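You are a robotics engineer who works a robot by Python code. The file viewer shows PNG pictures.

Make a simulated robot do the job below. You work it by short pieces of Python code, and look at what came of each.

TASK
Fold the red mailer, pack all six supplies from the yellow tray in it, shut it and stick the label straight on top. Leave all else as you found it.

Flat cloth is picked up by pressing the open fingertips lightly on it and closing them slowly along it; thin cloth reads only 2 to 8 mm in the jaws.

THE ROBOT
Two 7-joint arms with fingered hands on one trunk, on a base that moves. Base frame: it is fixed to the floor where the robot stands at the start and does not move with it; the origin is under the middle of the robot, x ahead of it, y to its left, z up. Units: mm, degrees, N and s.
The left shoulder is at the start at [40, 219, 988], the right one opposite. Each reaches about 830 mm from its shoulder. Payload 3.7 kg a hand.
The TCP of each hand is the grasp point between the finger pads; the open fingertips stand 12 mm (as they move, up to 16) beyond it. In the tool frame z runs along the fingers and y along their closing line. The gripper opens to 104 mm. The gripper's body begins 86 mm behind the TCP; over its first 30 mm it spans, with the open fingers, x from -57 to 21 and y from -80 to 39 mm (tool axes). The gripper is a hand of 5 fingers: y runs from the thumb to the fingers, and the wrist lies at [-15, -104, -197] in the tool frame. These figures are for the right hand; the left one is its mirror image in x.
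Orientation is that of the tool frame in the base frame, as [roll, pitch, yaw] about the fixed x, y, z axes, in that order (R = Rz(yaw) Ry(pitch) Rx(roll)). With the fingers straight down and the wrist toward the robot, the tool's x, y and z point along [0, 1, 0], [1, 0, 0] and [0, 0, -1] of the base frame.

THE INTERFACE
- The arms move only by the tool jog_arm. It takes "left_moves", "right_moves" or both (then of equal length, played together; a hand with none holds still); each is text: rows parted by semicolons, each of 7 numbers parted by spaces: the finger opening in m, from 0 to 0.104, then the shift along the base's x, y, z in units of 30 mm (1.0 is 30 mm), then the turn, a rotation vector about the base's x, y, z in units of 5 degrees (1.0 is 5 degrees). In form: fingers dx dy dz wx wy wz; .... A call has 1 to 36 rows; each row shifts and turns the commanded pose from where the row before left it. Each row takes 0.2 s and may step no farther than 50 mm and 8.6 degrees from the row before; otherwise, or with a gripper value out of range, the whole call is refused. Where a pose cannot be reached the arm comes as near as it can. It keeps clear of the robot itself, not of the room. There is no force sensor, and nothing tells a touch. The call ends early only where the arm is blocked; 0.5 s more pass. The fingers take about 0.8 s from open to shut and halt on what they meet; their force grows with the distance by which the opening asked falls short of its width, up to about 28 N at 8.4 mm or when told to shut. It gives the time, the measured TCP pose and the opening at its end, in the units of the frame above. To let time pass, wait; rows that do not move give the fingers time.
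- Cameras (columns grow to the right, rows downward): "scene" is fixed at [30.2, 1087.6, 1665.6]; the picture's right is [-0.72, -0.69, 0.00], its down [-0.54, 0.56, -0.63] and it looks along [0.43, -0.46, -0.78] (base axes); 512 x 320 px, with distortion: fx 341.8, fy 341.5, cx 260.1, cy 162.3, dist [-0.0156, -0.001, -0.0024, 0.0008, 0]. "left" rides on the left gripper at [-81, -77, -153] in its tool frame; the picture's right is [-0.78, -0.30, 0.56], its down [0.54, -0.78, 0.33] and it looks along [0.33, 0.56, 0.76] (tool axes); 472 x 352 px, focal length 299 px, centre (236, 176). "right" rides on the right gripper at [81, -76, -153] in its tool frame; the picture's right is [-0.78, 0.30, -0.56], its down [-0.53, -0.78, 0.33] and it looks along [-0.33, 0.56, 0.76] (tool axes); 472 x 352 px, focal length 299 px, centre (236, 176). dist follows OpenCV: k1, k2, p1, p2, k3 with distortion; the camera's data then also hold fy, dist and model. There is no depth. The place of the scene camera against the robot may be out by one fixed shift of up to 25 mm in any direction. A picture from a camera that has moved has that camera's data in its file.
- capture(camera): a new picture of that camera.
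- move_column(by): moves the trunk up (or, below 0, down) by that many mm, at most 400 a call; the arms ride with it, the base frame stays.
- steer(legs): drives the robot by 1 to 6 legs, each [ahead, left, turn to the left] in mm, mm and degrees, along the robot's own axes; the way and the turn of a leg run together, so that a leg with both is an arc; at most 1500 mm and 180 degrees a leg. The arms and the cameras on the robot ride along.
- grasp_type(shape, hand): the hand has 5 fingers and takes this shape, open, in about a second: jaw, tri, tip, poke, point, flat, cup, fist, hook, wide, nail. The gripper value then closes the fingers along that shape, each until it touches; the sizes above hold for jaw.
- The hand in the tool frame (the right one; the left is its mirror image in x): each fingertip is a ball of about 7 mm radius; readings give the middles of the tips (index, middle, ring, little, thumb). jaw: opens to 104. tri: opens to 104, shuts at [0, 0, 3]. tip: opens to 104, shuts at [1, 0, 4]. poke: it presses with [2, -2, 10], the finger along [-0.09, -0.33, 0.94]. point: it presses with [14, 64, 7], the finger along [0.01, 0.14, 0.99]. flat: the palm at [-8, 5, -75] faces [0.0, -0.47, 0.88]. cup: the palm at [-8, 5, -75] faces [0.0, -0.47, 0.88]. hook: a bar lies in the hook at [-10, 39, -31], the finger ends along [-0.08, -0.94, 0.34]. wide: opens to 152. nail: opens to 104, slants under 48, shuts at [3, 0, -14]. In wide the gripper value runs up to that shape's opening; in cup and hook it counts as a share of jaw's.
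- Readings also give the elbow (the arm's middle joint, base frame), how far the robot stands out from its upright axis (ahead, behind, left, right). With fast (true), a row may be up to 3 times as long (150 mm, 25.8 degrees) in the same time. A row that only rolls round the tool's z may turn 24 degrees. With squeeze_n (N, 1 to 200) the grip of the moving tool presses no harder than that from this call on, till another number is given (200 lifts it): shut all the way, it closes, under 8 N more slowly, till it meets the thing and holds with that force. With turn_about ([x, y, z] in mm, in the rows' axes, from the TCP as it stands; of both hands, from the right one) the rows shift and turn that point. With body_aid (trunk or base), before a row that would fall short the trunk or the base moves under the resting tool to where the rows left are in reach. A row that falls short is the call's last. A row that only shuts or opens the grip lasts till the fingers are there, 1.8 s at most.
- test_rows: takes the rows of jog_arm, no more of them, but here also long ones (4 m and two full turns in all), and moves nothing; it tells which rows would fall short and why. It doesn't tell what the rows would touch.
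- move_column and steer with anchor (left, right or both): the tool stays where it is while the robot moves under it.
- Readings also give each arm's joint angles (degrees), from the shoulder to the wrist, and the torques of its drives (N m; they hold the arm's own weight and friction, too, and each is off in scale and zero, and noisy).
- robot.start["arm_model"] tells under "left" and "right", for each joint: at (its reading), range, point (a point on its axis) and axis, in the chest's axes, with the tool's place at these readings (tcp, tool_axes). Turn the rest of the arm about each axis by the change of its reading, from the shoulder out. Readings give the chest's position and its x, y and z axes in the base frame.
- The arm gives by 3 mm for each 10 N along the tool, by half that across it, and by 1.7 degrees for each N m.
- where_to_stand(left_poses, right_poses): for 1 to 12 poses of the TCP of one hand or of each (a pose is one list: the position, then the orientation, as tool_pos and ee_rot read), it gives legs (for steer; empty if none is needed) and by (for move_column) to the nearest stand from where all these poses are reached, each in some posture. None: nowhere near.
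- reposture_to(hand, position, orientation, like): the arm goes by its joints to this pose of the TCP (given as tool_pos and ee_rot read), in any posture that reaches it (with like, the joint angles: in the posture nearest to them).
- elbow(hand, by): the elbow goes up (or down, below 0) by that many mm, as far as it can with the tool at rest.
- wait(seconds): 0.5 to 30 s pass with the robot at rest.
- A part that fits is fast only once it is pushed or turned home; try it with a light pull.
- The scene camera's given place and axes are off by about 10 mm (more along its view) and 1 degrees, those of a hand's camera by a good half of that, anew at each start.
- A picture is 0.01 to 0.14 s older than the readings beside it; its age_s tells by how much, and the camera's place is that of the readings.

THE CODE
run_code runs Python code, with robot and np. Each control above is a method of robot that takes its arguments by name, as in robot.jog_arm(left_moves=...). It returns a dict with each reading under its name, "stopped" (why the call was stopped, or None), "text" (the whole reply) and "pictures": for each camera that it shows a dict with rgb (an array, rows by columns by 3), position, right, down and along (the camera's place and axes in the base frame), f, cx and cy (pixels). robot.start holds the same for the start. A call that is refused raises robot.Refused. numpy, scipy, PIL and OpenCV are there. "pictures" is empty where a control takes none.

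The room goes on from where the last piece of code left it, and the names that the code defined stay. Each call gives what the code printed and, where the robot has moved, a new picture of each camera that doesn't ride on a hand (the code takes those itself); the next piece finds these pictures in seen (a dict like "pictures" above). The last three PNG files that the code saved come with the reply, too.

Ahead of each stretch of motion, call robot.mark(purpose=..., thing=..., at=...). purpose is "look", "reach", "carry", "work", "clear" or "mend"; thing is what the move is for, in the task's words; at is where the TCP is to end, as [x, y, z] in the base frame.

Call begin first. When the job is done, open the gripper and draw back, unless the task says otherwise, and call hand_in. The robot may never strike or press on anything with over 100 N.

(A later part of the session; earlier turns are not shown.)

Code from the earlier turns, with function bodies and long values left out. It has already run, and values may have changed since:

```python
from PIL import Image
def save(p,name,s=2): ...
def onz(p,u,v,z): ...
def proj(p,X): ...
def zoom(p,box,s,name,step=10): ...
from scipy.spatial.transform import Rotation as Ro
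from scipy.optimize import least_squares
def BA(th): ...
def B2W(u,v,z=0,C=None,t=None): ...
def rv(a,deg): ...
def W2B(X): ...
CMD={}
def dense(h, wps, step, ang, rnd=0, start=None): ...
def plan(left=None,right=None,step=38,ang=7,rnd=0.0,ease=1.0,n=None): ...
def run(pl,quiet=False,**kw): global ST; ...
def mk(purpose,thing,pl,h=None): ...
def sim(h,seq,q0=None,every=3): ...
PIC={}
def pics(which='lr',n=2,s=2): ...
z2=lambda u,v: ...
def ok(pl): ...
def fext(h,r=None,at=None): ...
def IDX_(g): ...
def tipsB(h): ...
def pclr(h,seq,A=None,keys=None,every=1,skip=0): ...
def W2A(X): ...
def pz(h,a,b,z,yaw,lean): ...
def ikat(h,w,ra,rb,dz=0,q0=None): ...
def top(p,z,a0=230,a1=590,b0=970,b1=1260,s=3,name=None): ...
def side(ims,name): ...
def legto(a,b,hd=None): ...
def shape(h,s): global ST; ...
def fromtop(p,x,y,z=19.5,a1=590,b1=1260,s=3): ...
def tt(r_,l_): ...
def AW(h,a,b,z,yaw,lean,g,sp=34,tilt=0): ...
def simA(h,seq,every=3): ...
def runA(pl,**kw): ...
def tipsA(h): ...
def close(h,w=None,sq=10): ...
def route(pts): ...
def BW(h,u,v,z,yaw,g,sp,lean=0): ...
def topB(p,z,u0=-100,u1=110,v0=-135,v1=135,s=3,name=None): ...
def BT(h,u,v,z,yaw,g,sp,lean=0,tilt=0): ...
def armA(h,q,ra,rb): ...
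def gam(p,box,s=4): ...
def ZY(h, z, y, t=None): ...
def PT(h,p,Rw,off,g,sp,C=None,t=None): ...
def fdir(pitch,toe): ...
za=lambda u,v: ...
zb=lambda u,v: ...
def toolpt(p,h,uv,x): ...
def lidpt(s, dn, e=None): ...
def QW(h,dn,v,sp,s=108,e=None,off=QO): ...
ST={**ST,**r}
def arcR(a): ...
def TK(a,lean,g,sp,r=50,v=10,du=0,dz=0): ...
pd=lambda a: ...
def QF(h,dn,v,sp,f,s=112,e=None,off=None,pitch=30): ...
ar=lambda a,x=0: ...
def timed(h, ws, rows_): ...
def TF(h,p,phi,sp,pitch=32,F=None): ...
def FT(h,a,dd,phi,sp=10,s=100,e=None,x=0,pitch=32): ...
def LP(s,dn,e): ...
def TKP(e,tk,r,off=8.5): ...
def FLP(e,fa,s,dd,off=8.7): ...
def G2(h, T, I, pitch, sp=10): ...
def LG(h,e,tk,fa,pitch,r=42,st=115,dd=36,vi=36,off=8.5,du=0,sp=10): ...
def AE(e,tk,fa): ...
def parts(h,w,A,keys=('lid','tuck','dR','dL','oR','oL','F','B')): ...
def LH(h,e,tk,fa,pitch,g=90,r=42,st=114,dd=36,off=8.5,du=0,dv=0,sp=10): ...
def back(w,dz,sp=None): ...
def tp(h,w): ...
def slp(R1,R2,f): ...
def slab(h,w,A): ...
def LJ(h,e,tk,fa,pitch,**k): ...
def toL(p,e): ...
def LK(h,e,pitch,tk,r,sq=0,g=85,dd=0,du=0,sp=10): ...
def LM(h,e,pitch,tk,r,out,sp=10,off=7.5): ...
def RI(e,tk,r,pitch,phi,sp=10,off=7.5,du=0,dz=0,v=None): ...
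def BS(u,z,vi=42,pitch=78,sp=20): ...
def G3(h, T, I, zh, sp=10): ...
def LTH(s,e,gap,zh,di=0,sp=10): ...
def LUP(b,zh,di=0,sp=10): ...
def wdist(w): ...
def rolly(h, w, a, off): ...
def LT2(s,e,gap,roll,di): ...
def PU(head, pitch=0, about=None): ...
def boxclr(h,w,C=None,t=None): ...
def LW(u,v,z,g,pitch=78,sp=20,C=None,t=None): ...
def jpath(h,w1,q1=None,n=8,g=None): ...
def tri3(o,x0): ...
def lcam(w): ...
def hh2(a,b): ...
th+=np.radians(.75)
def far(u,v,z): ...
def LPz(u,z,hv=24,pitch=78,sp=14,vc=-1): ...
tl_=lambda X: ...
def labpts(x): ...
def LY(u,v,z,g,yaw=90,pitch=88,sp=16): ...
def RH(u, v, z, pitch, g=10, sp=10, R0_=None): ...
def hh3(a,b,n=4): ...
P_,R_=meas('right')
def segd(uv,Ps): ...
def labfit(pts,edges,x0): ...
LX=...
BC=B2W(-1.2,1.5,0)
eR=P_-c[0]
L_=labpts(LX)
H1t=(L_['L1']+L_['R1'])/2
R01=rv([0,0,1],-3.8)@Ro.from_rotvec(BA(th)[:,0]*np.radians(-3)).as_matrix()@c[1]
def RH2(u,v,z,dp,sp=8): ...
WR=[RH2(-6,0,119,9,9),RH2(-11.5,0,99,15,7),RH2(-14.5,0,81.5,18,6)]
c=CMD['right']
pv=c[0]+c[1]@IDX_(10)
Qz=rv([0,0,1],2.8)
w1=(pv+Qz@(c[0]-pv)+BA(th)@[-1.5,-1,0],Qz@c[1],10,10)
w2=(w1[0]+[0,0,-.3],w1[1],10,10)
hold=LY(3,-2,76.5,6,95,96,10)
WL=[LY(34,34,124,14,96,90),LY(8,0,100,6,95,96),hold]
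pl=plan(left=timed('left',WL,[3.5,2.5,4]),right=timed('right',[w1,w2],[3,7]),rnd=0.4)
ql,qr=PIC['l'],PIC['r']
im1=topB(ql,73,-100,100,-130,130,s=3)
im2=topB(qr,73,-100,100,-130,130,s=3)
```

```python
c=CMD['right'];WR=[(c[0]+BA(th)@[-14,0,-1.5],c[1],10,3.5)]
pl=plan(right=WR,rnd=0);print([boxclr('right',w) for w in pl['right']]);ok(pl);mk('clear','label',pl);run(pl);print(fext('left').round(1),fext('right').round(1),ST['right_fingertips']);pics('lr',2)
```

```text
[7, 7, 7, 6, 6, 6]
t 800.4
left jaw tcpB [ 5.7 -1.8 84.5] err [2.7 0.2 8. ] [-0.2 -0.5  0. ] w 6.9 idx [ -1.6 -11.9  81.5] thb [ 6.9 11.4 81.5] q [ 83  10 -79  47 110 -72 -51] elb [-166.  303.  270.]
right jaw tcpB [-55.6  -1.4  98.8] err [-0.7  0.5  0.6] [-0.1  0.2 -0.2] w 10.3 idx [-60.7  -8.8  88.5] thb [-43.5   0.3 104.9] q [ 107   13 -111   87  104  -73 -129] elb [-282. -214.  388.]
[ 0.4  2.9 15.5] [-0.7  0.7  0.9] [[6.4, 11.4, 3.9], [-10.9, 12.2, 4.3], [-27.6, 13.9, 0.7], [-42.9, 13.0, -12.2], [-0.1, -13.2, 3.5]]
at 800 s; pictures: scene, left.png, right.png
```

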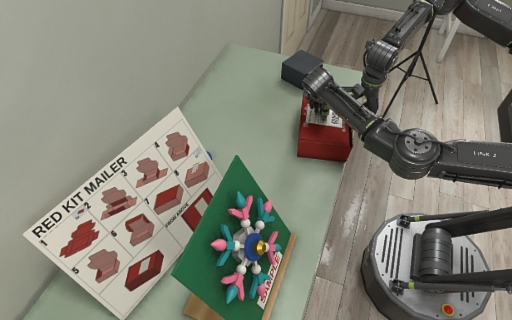

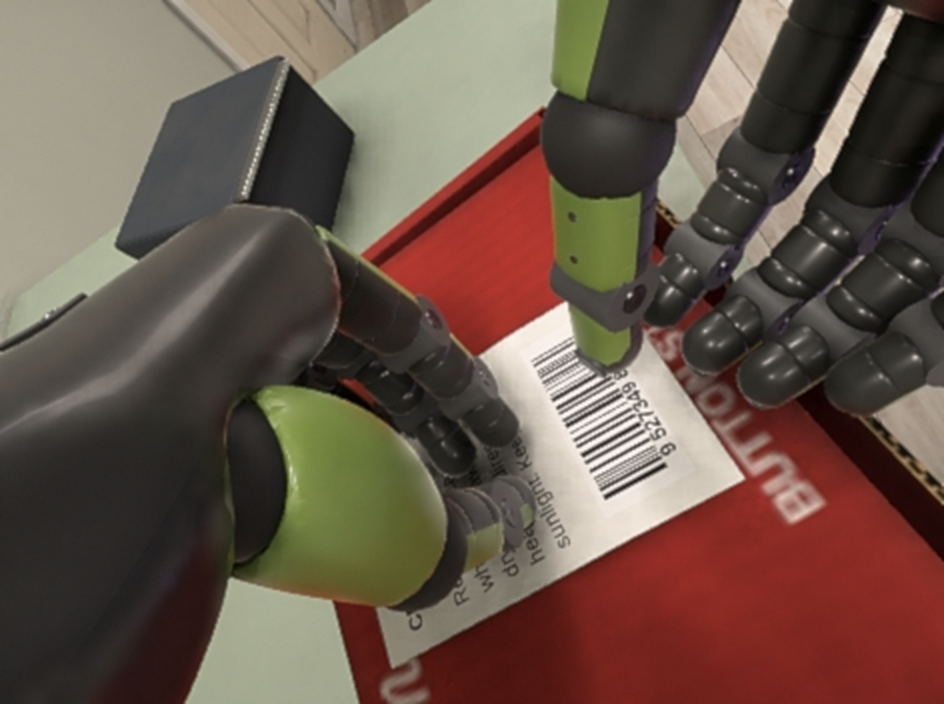

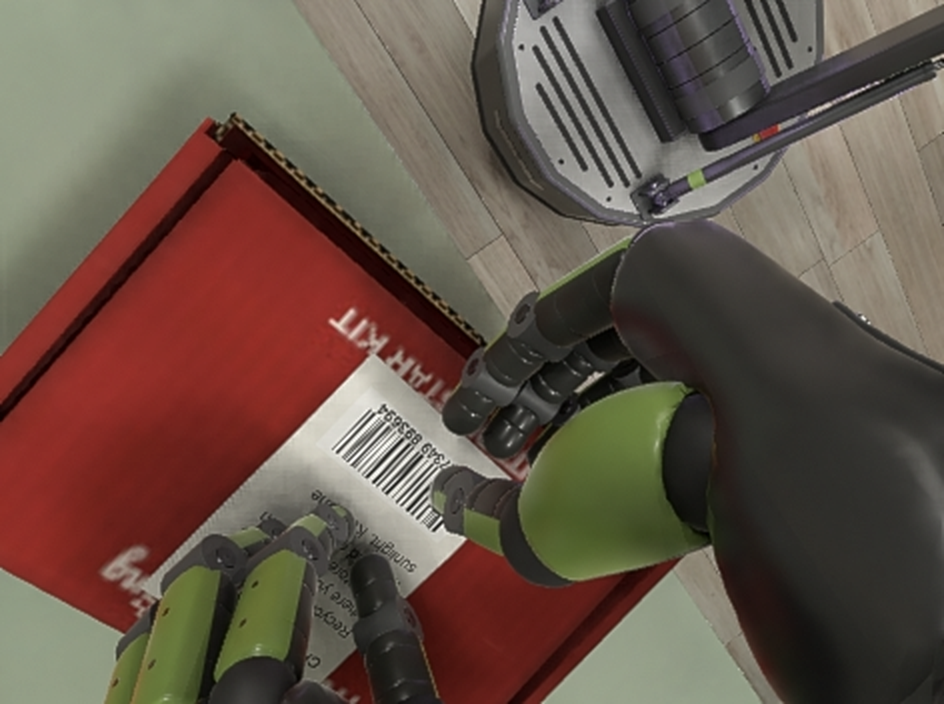

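```python
def pat(u,hv,z,sp): vc=-4-u*.044;return G2('left',(u,-(vc+hv),z),(u,hv-vc,z),88,sp)
c=CMD['left'];WL=[(c[0]+[0,0,15],c[1],c[2],8)];n_=[2]
for u,hv in((40,10),(43,26),(2,26),(-39,26),(-37,10)):
    WL+=[pat(u,hv,89,10),pat(u,hv,75.5,10),pat(u,hv,75.0,10),pat(u,hv,89,10)];n_+=[1.8,1.5,1.3,1.3]
c=CMD['right'];Rr_=Ro.from_rotvec(BA(th)[:,1]*np.radians(-14)).as_matrix()@c[1]
WR=[(c[0]+BA(th)@[-30,-4,14],c[1],20,10),(c[0]+BA(th)@[-105,-85,75],Rr_,60,10)]
tl=timed('left',WL,n_);T1=dense('left',tl,38,7)[0][-1];wr=timed('right',WR,[2.5,5]);wr.append((WR[-1][0]+[0,0,.2],Rr_,60,.2/(T1-7.5)))
pl=plan(left=tl,right=wr,rnd=0.15);print(T1,len(pl['left']),min(hh2(a,b) for a,b in zip(pl['left'],pl['right'])),[boxclr('right',w) for w in pl['right'][:9]])
for w in pl['left']: print(tp('left',w),end=' ')
ok(pl)
```

```text
33.155600980886085 35 33 [8, 12, 18, 34, 51, 68, 86, 103, 106]
[[-4.2, -11.4, 77.3], [3.7, 9.0, 77.7]] [[-4.2, -11.4, 84.6], [3.7, 9.0, 85.0]] [[1.4, -12.1, 88.7], [8.2, 8.5, 89.0]] [[13.9, -13.4, 88.7], [18.4, 7.2, 89.1]] [[26.3, -14.6, 88.8], [28.7, 5.8, 89.0]] [[38.5, -15.6, 88.8], [38.8, 4.4, 88.8]] [[40.0, -15.8, 81.1], [40.0, 4.2, 81.1]] [[40.0, -15.8, 75.4], [40.0, 4.2, 75.4]] [[40.0, -15.8, 75.9], [40.0, 4.2, 75.9]] [[40.0, -15.8, 85.8], [40.0, 4.2, 85.8]] [[41.8, -21.8, 89.1], [40.4, 10.2, 88.8]] [[43.0, -30.6, 88.9], [42.5, 18.8, 88.8]] [[43.0, -31.9, 81.5], [43.0, 20.1, 81.5]] [[43.0, -31.9, 75.4], [43.0, 20.1, 75.4]] [[43.0, -31.9, 75.6], [43.0, 20.1, 75.6]] [[43.0, -31.9, 85.3], [43.0, 20.1, 85.3]] [[28.5, -31.3, 89.0], [28.5, 20.7, 89.0]] [[6.5, -30.3, 88.9], [6.5, 21.7, 88.9]] [[2.0, -30.1, 81.9], [2.0, 21.9, 81.9]] [[2.0, -30.1, 75.4], [2.0, 21.9, 75.4]] [[2.0, -30.1, 75.4], [2.0, 21.9, 75.4]] [[2.0, -30.1, 84.8], [2.0, 21.9, 84.8]] [[-11.3, -29.5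, 89.0], [-11.3, 22.5, 89.0]] [[-33.5, -28.5, 89.0], [-33.5, 23.5, 89.0]] [[-39.0, -28.3, 82.4], [-39.0, 23.7, 82.4]] [[-39.0, -28.3, 75.5], [-39.0, 23.7, 75.5]] [[-39.0, -28.3, 75.3], [-39.0, 23.7, 75.3]] [[-39.0, -28.3, 84.3], [-39.0, 23.7, 84.3]] [[-37.8, -23.5, 89.1], [-39.0, 18.9, 88.9]] [[-36.9, -14.9, 89.1], [-37.7, 10.1, 88.9]] [[-37.0, -12.4, 82.8], [-37.0, 7.6, 82.8]] [[-37.0, -12.4, 75.5], [-37.0, 7.6, 75.5]] [[-37.0, -12.4, 75.2], [-37.0, 7.6, 75.2]] [[-37.0, -12.4, 83.7], [-37.0, 7.6, 83.7]] [[-37.0, -12.4, 89.0], [-37.0, 7.6, 89.0]]
at 800 s; pictures: scene
```

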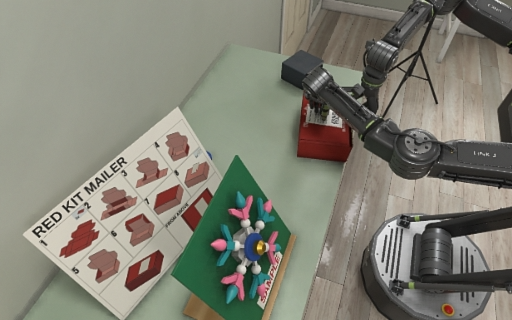

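```python
mk('work','label',pl,'left');run(pl);pics('lrs',2);ql,qr=PIC['l'],PIC['r']
im1=topB(ql,73,-100,100,-130,130,s=3);im2=topB(qr,73,-100,100,-130,130,s=3);side([im1,im2],'a.png');save(ql,'left.png',2);save(qr,'right.png',2)
```

```text
t 808.5
left jaw tcpB [-34.8  -3.3  91.1] err [-0.7 -1.5 -1. ] [-0.1 -0.1  0.1] w 4.1 idx [-37.7 -13.7  88.1] thb [-38.2   6.2  87. ] q [ 89  26 -92  87  87 -47   0] elb [-170.  388.  296.]
right jaw tcpB [-160.7  -91.4  173.7] err [-0.9 -4.4  0.3] [0.1 0.2 0. ] w 58.6 idx [-177.2 -101.8  141.3] thb [-136.9  -86.5  203.5] q [ 124   40 -113  127   93  -70 -114] elb [-395. -333.  442.]
at 809 s; pictures: scene, a.png, left.png, right.png
```

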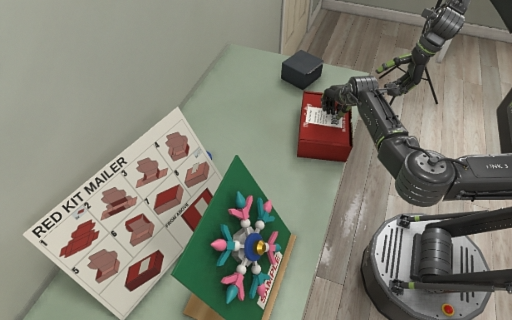

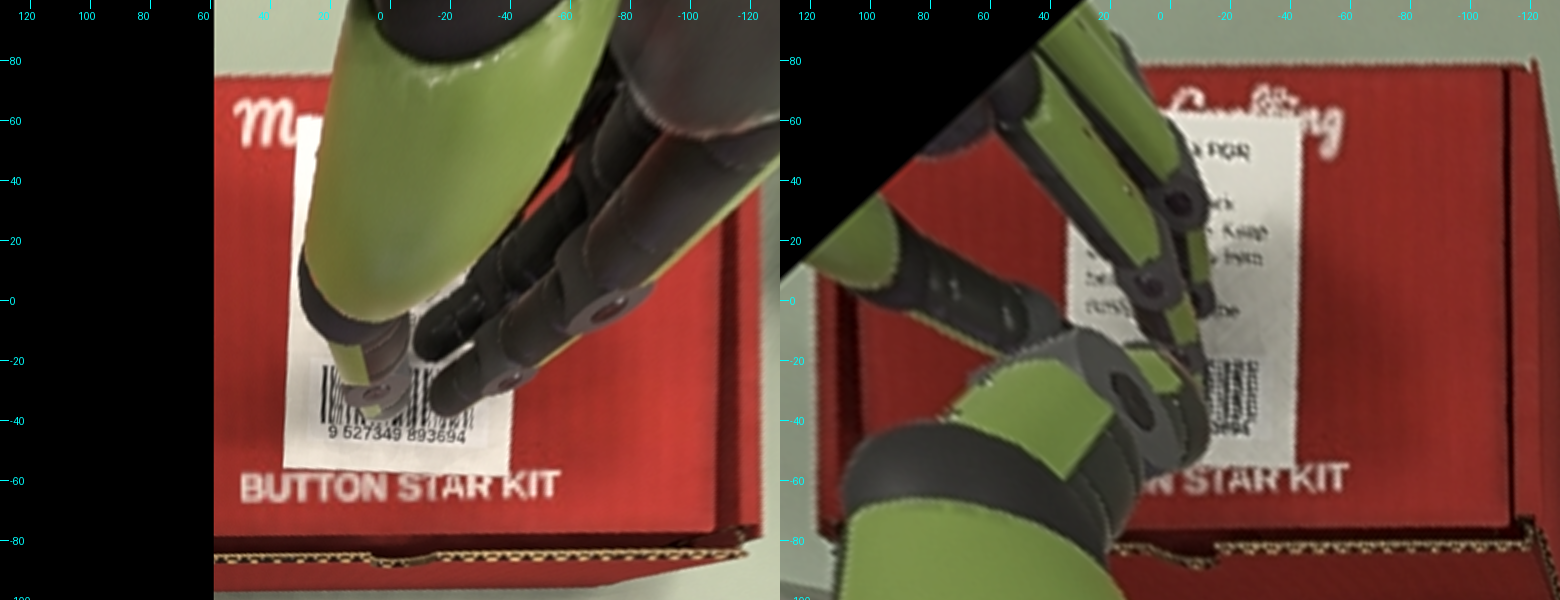

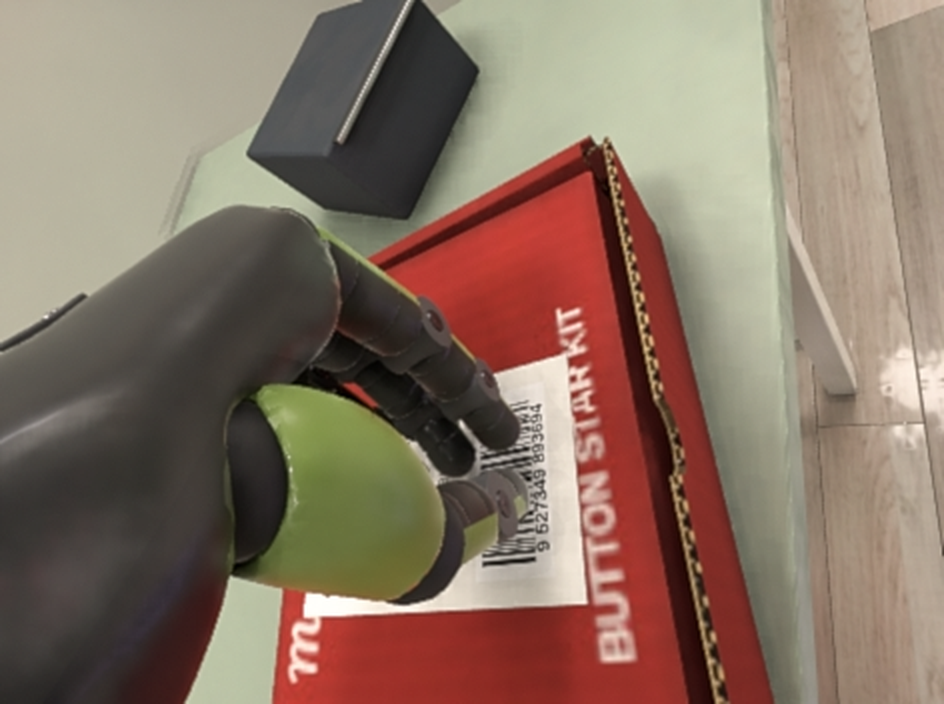

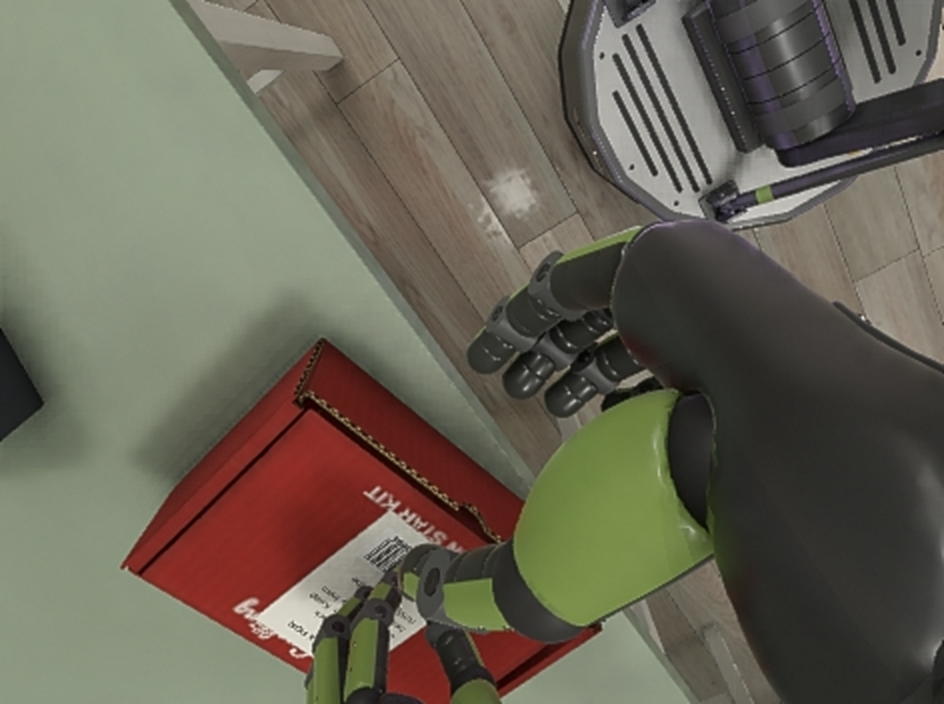

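```python
c=CMD['left'];WL=[(c[0]+[0,0,30],c[1],20,16),LY(-70,100,175,80,85,80,30),LY(-110,175,205,104,80,74,30)]
c=CMD['right'];WR=[(c[0]+BA(th)@[-10,-55,22],c[1],104,10)]
pl=plan(left=WL,right=WR,rnd=0.5,ease=1.5);print(min(hh2(a,b) for a,b in zip(pl['left'],pl['right'])),[boxclr('left',w) for w in pl['left']],boxclr('right',pl['right'][-1]));pclr('left',pl['left'][3:],keys=['lid']);sim('left',pl['left']);ok(pl)
mk('clear','mailer',pl,'left');run(pl);pics('lrs',3)
```

```text
97 [13, 25, 39, 52, 65, 78, 89, 99, 108, 117, 121] 128
left 8 {}
   0 [ 84  26 -85  87  83 -52   0] e0 elb [-169.  385.  278.] wr [-61. 112. 289.]
   3 [ 82  30 -74  93  82 -62  -5] e0 elb [-175.  406.  270.] wr [-71. 138. 330.]
   6 [ 84  41 -70 105  88 -68 -13] e0 elb [-196.  466.  287.] wr [-101.  202.  371.]
   9 [ 88  55 -69 120  88 -69  -8] e0 elb [-238.  530.  305.] wr [-159.  262.  396.]
   10 [ 89  57 -69 122  89 -69  -7] e0 elb [-246.  539.  308.] wr [-167.  271.  399.]
t 811.2
left jaw tcpB [-108.9  174.6  204.8] err [ 1.1 -0.4 -0.2] [-0.3  0.1  0.1] w 103.1 idx [-103.6  120.3  199.6] thb [-119.   233.3  202.7] q [102  58 -84 122  92 -62  -7] elb [-255.  547.  343.]
right jaw tcpB [-169.4 -141.5  195.6] err [0.4 0.5 0.2] [0.1 0.2 0.1] w 101.4 idx [-198.5 -153.9  146.9] thb [-135.2 -134.5  243. ] q [ 127   51 -113  128   96  -74 -125] elb [-444. -370.  424.]
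at 811 s; pictures: scene, left.png, right.png, scene.png
```

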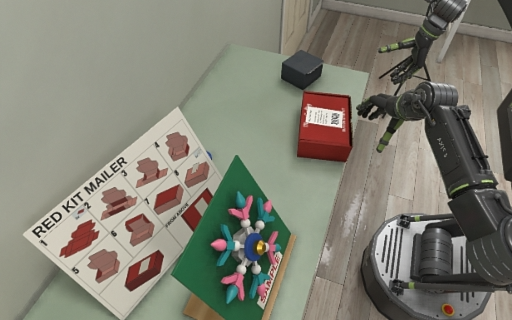

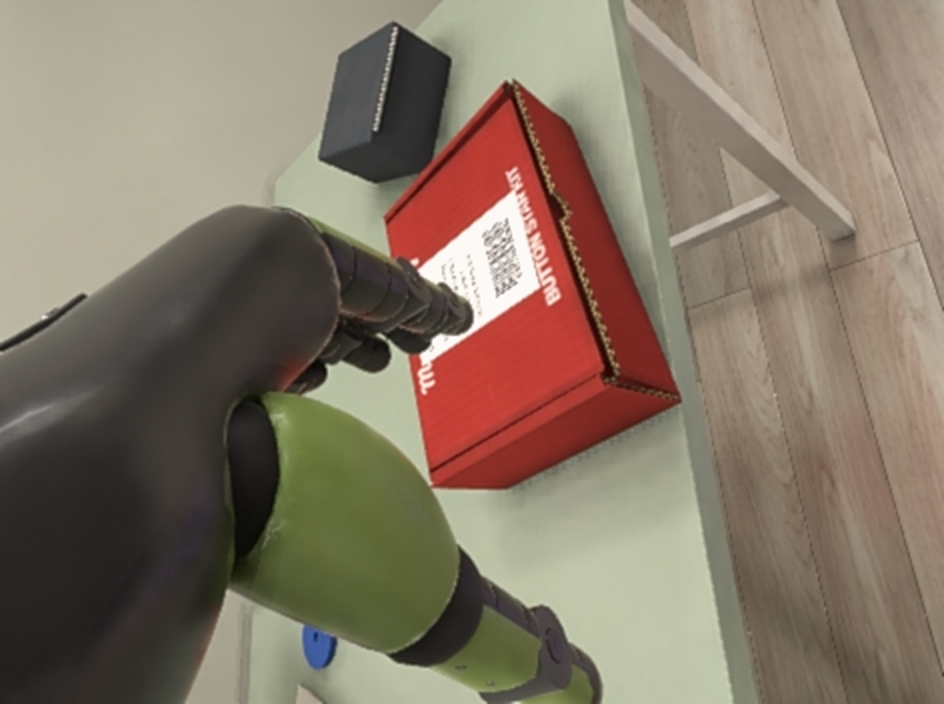

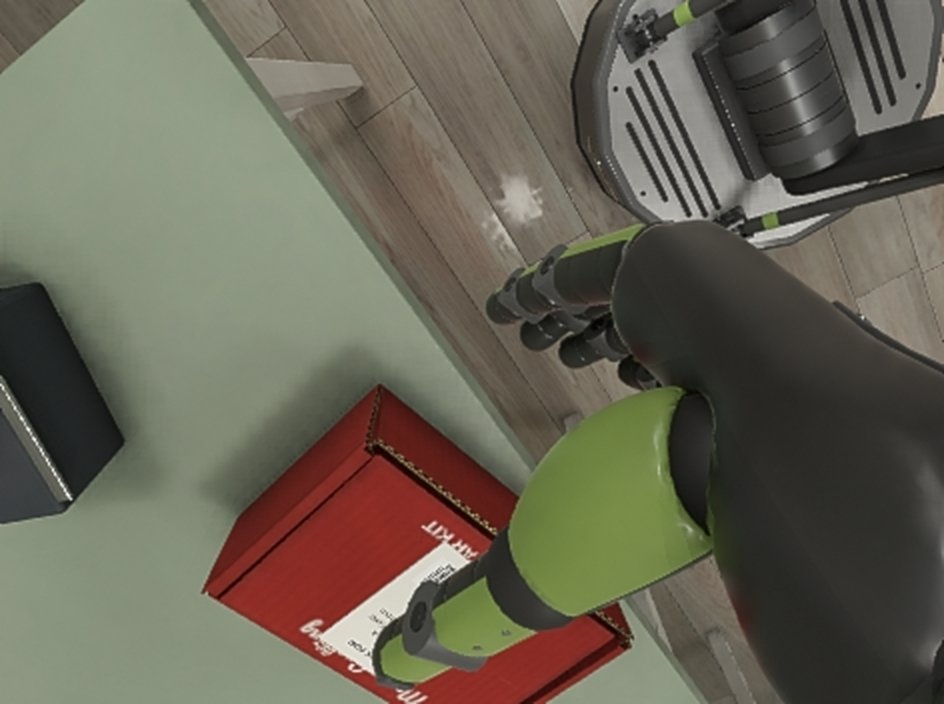

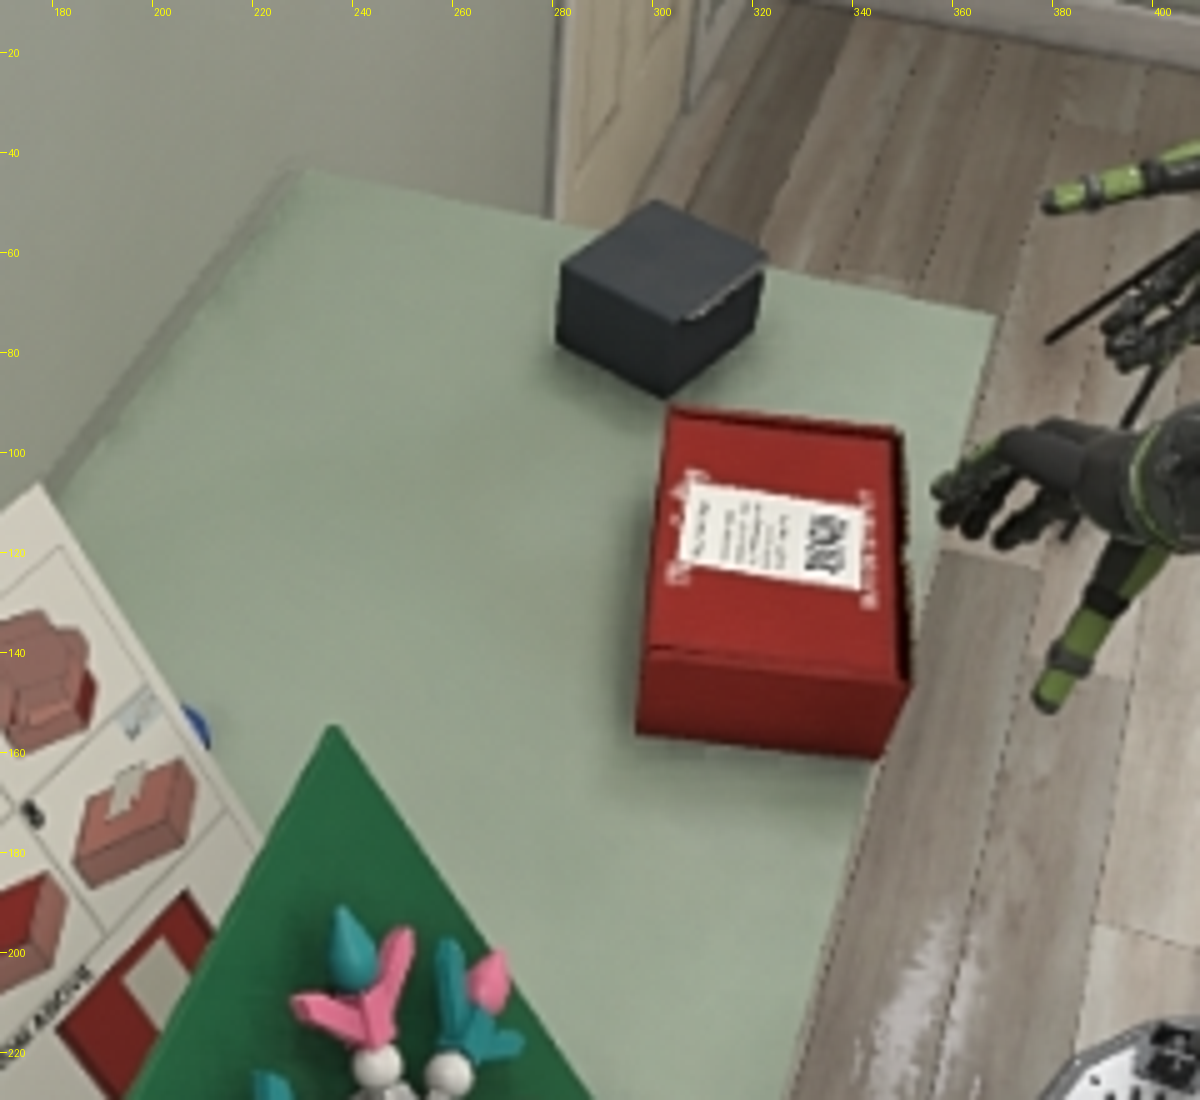

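```python
before=PIC['l']['rgb'].astype(float);r=robot.wait(seconds=5);ST={**ST,**r};pics('lrs',3);ql,qr,qs=PIC['l'],PIC['r'],PIC['s']
print('change in left picture',np.abs(ql['rgb']-before).mean().round(2))
im1=topB(ql,73,-100,100,-130,130,s=3);im2=topB(qs,73,-100,100,-130,130,s=3);side([im1,im2],'a.png')
s0=Image.fromarray(robot.start['pictures']['scene']['rgb']).resize((1024,640),Image.BICUBIC);s1=Image.fromarray(qs['rgb'].astype(np.uint8)).resize((1024,640),Image.BICUBIC);side([s0,s1],'b.png')
zoom(ql,(180,30,360,260),5,'c.png',10)
print([W2A(onz(ql,*z2(681,402),850.5)).round(1)])
```

```text
change in left picture 1.84
[array([  0.9, 252.1,   0. ])]
at 816 s; pictures: scene, scene.png, a.png, c.png
```

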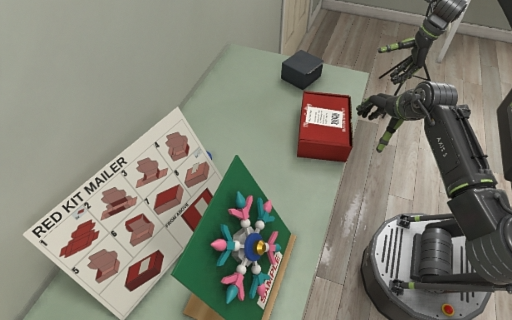

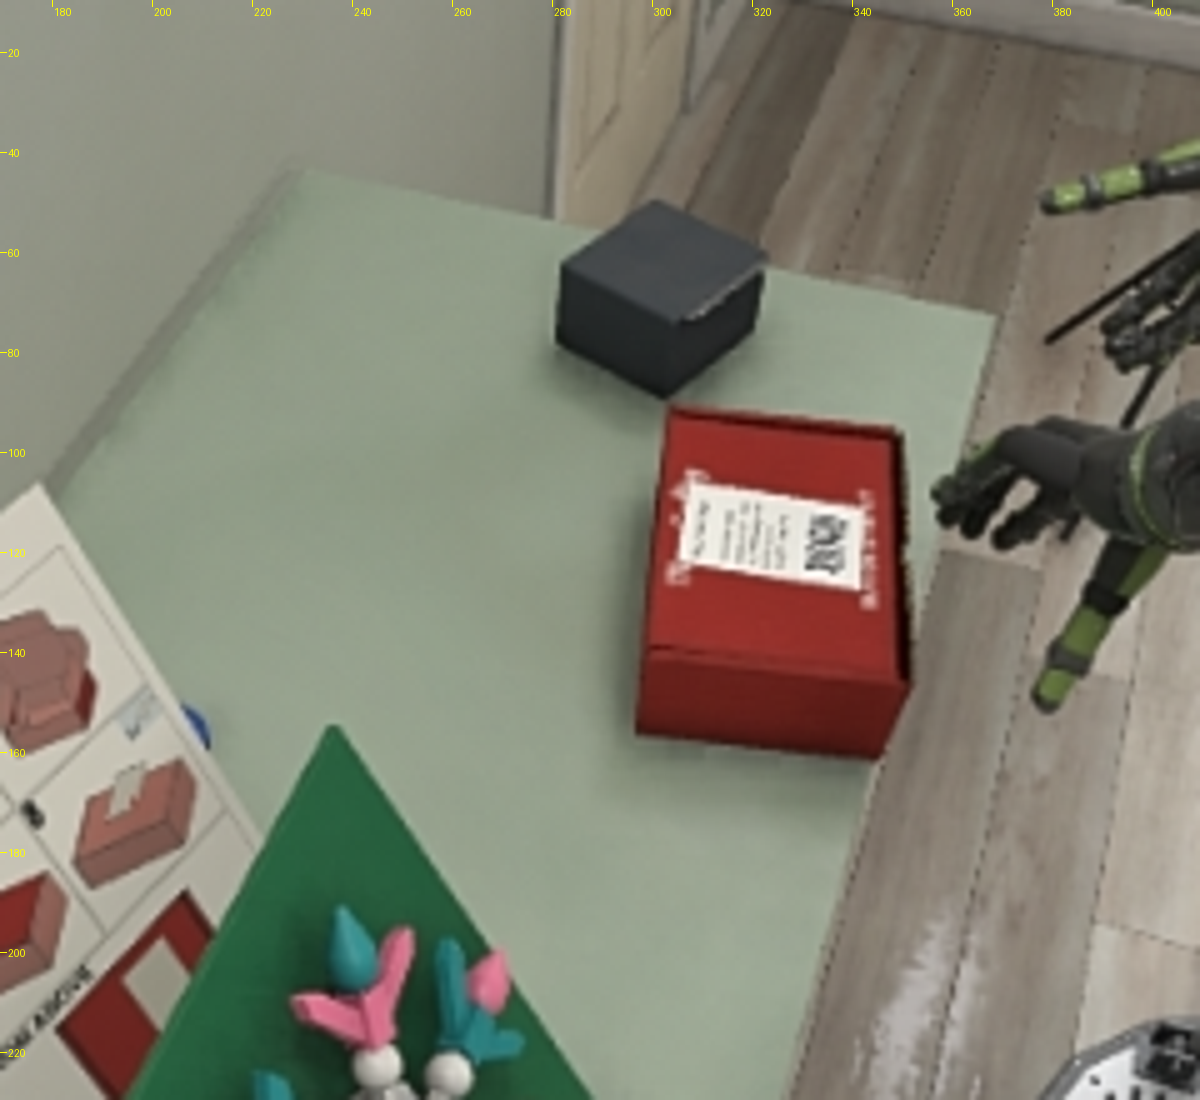

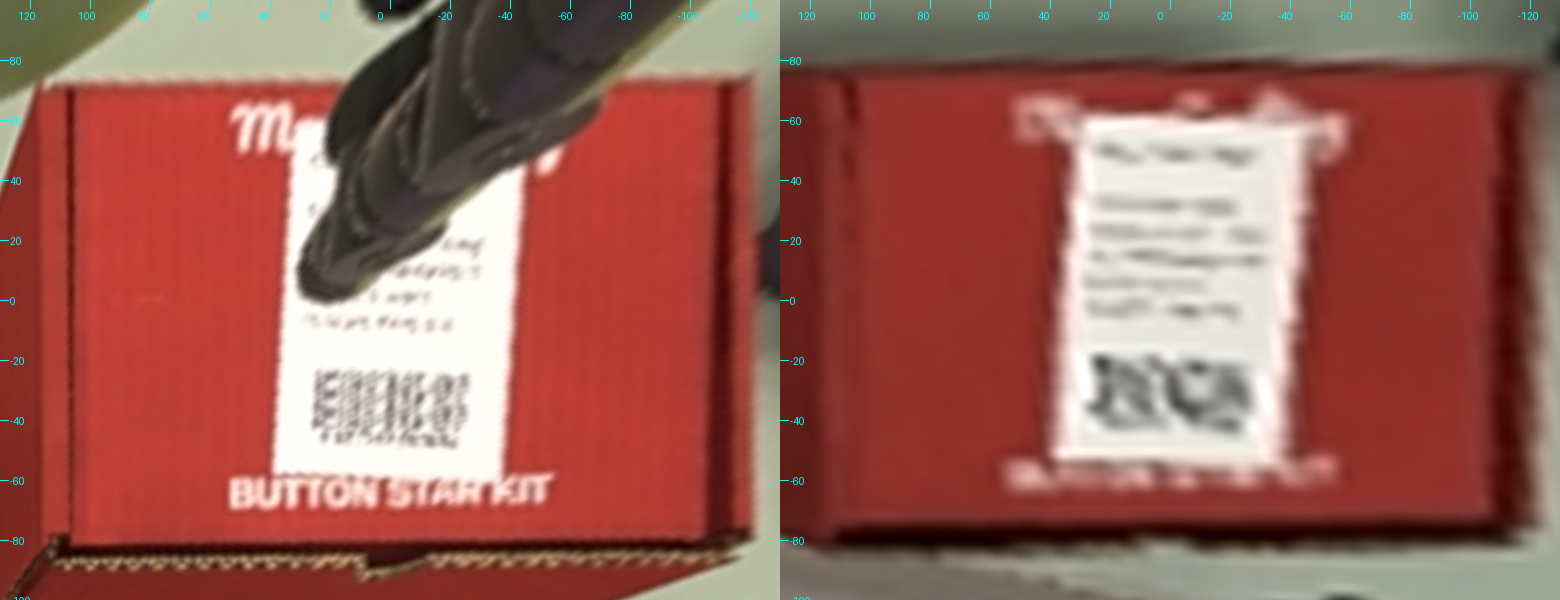

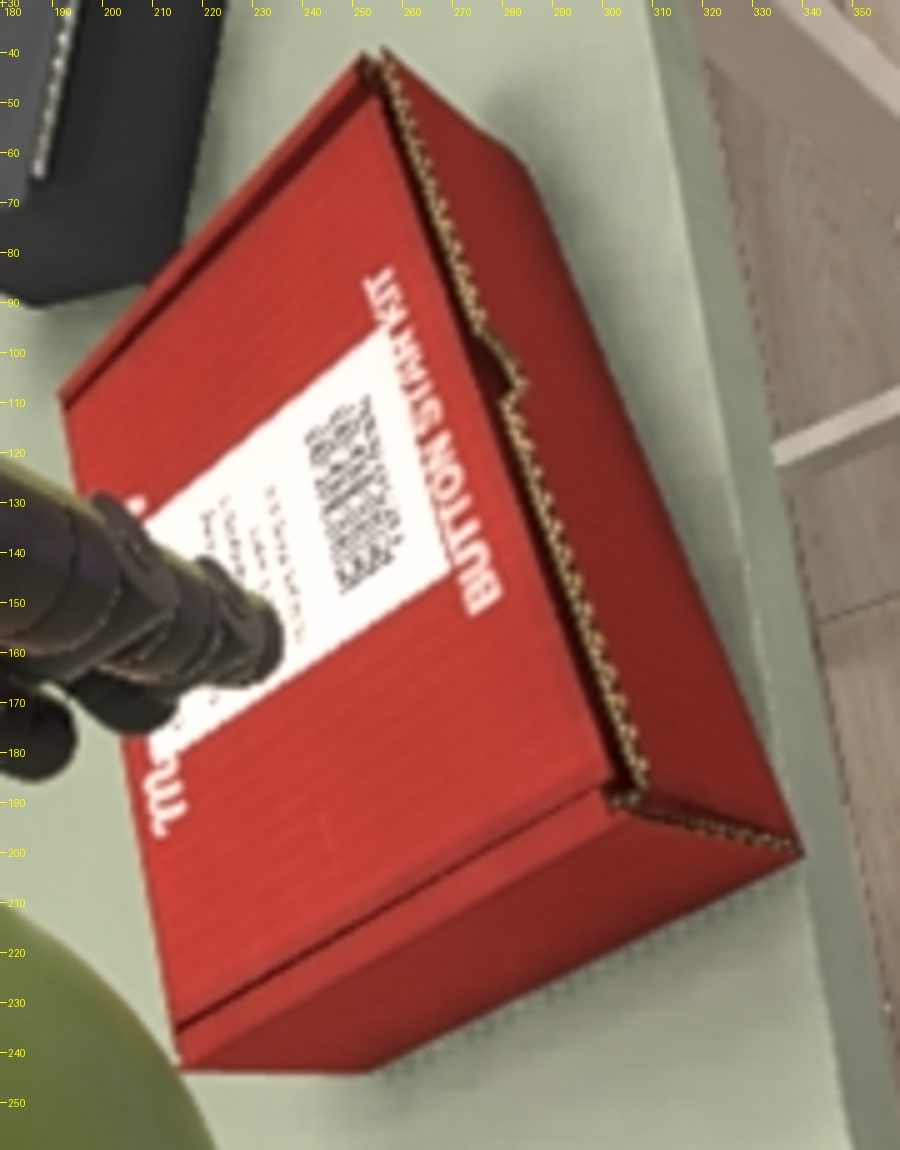

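```python
a0=robot.start['pictures']['scene']['rgb'].astype(float);a1=qs['rgb'].astype(float)
im=Image.new('RGB',(1024,1280));im.paste(s0,(0,0));im.paste(s1,(0,640));im.save('b.png')
print([W2A(onz(ql,*z2(318,645),854)).round(),W2A(onz(qs,209,155,854)).round()])
```

```text
[array([433., 401.,   4.]), array([416., 374.,   4.])]
at 816 s; pictures: b.png
```

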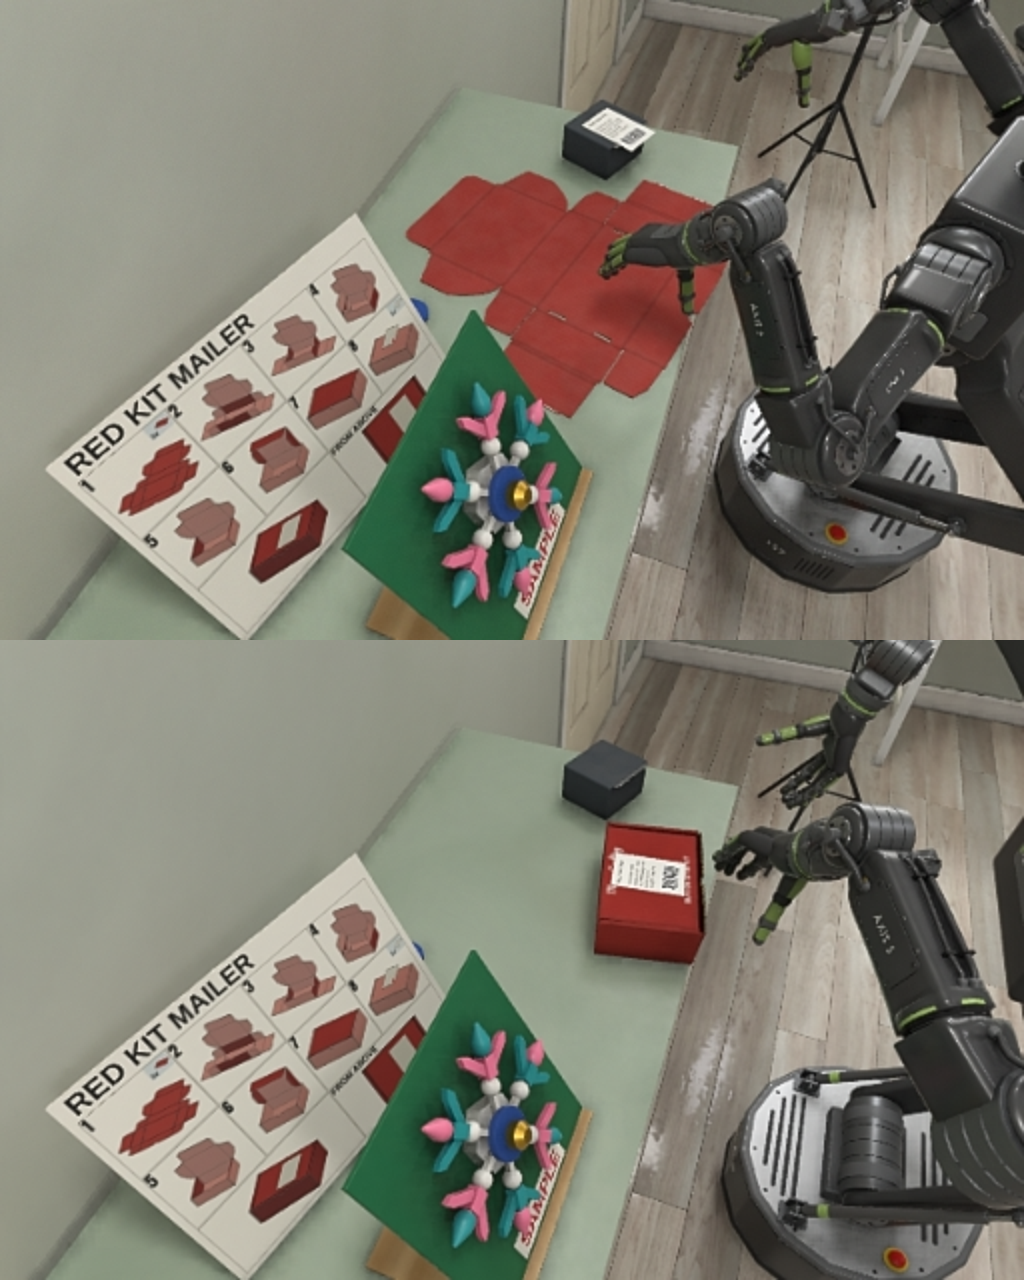

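Request:
hand_in()

```text
Handed in.
```

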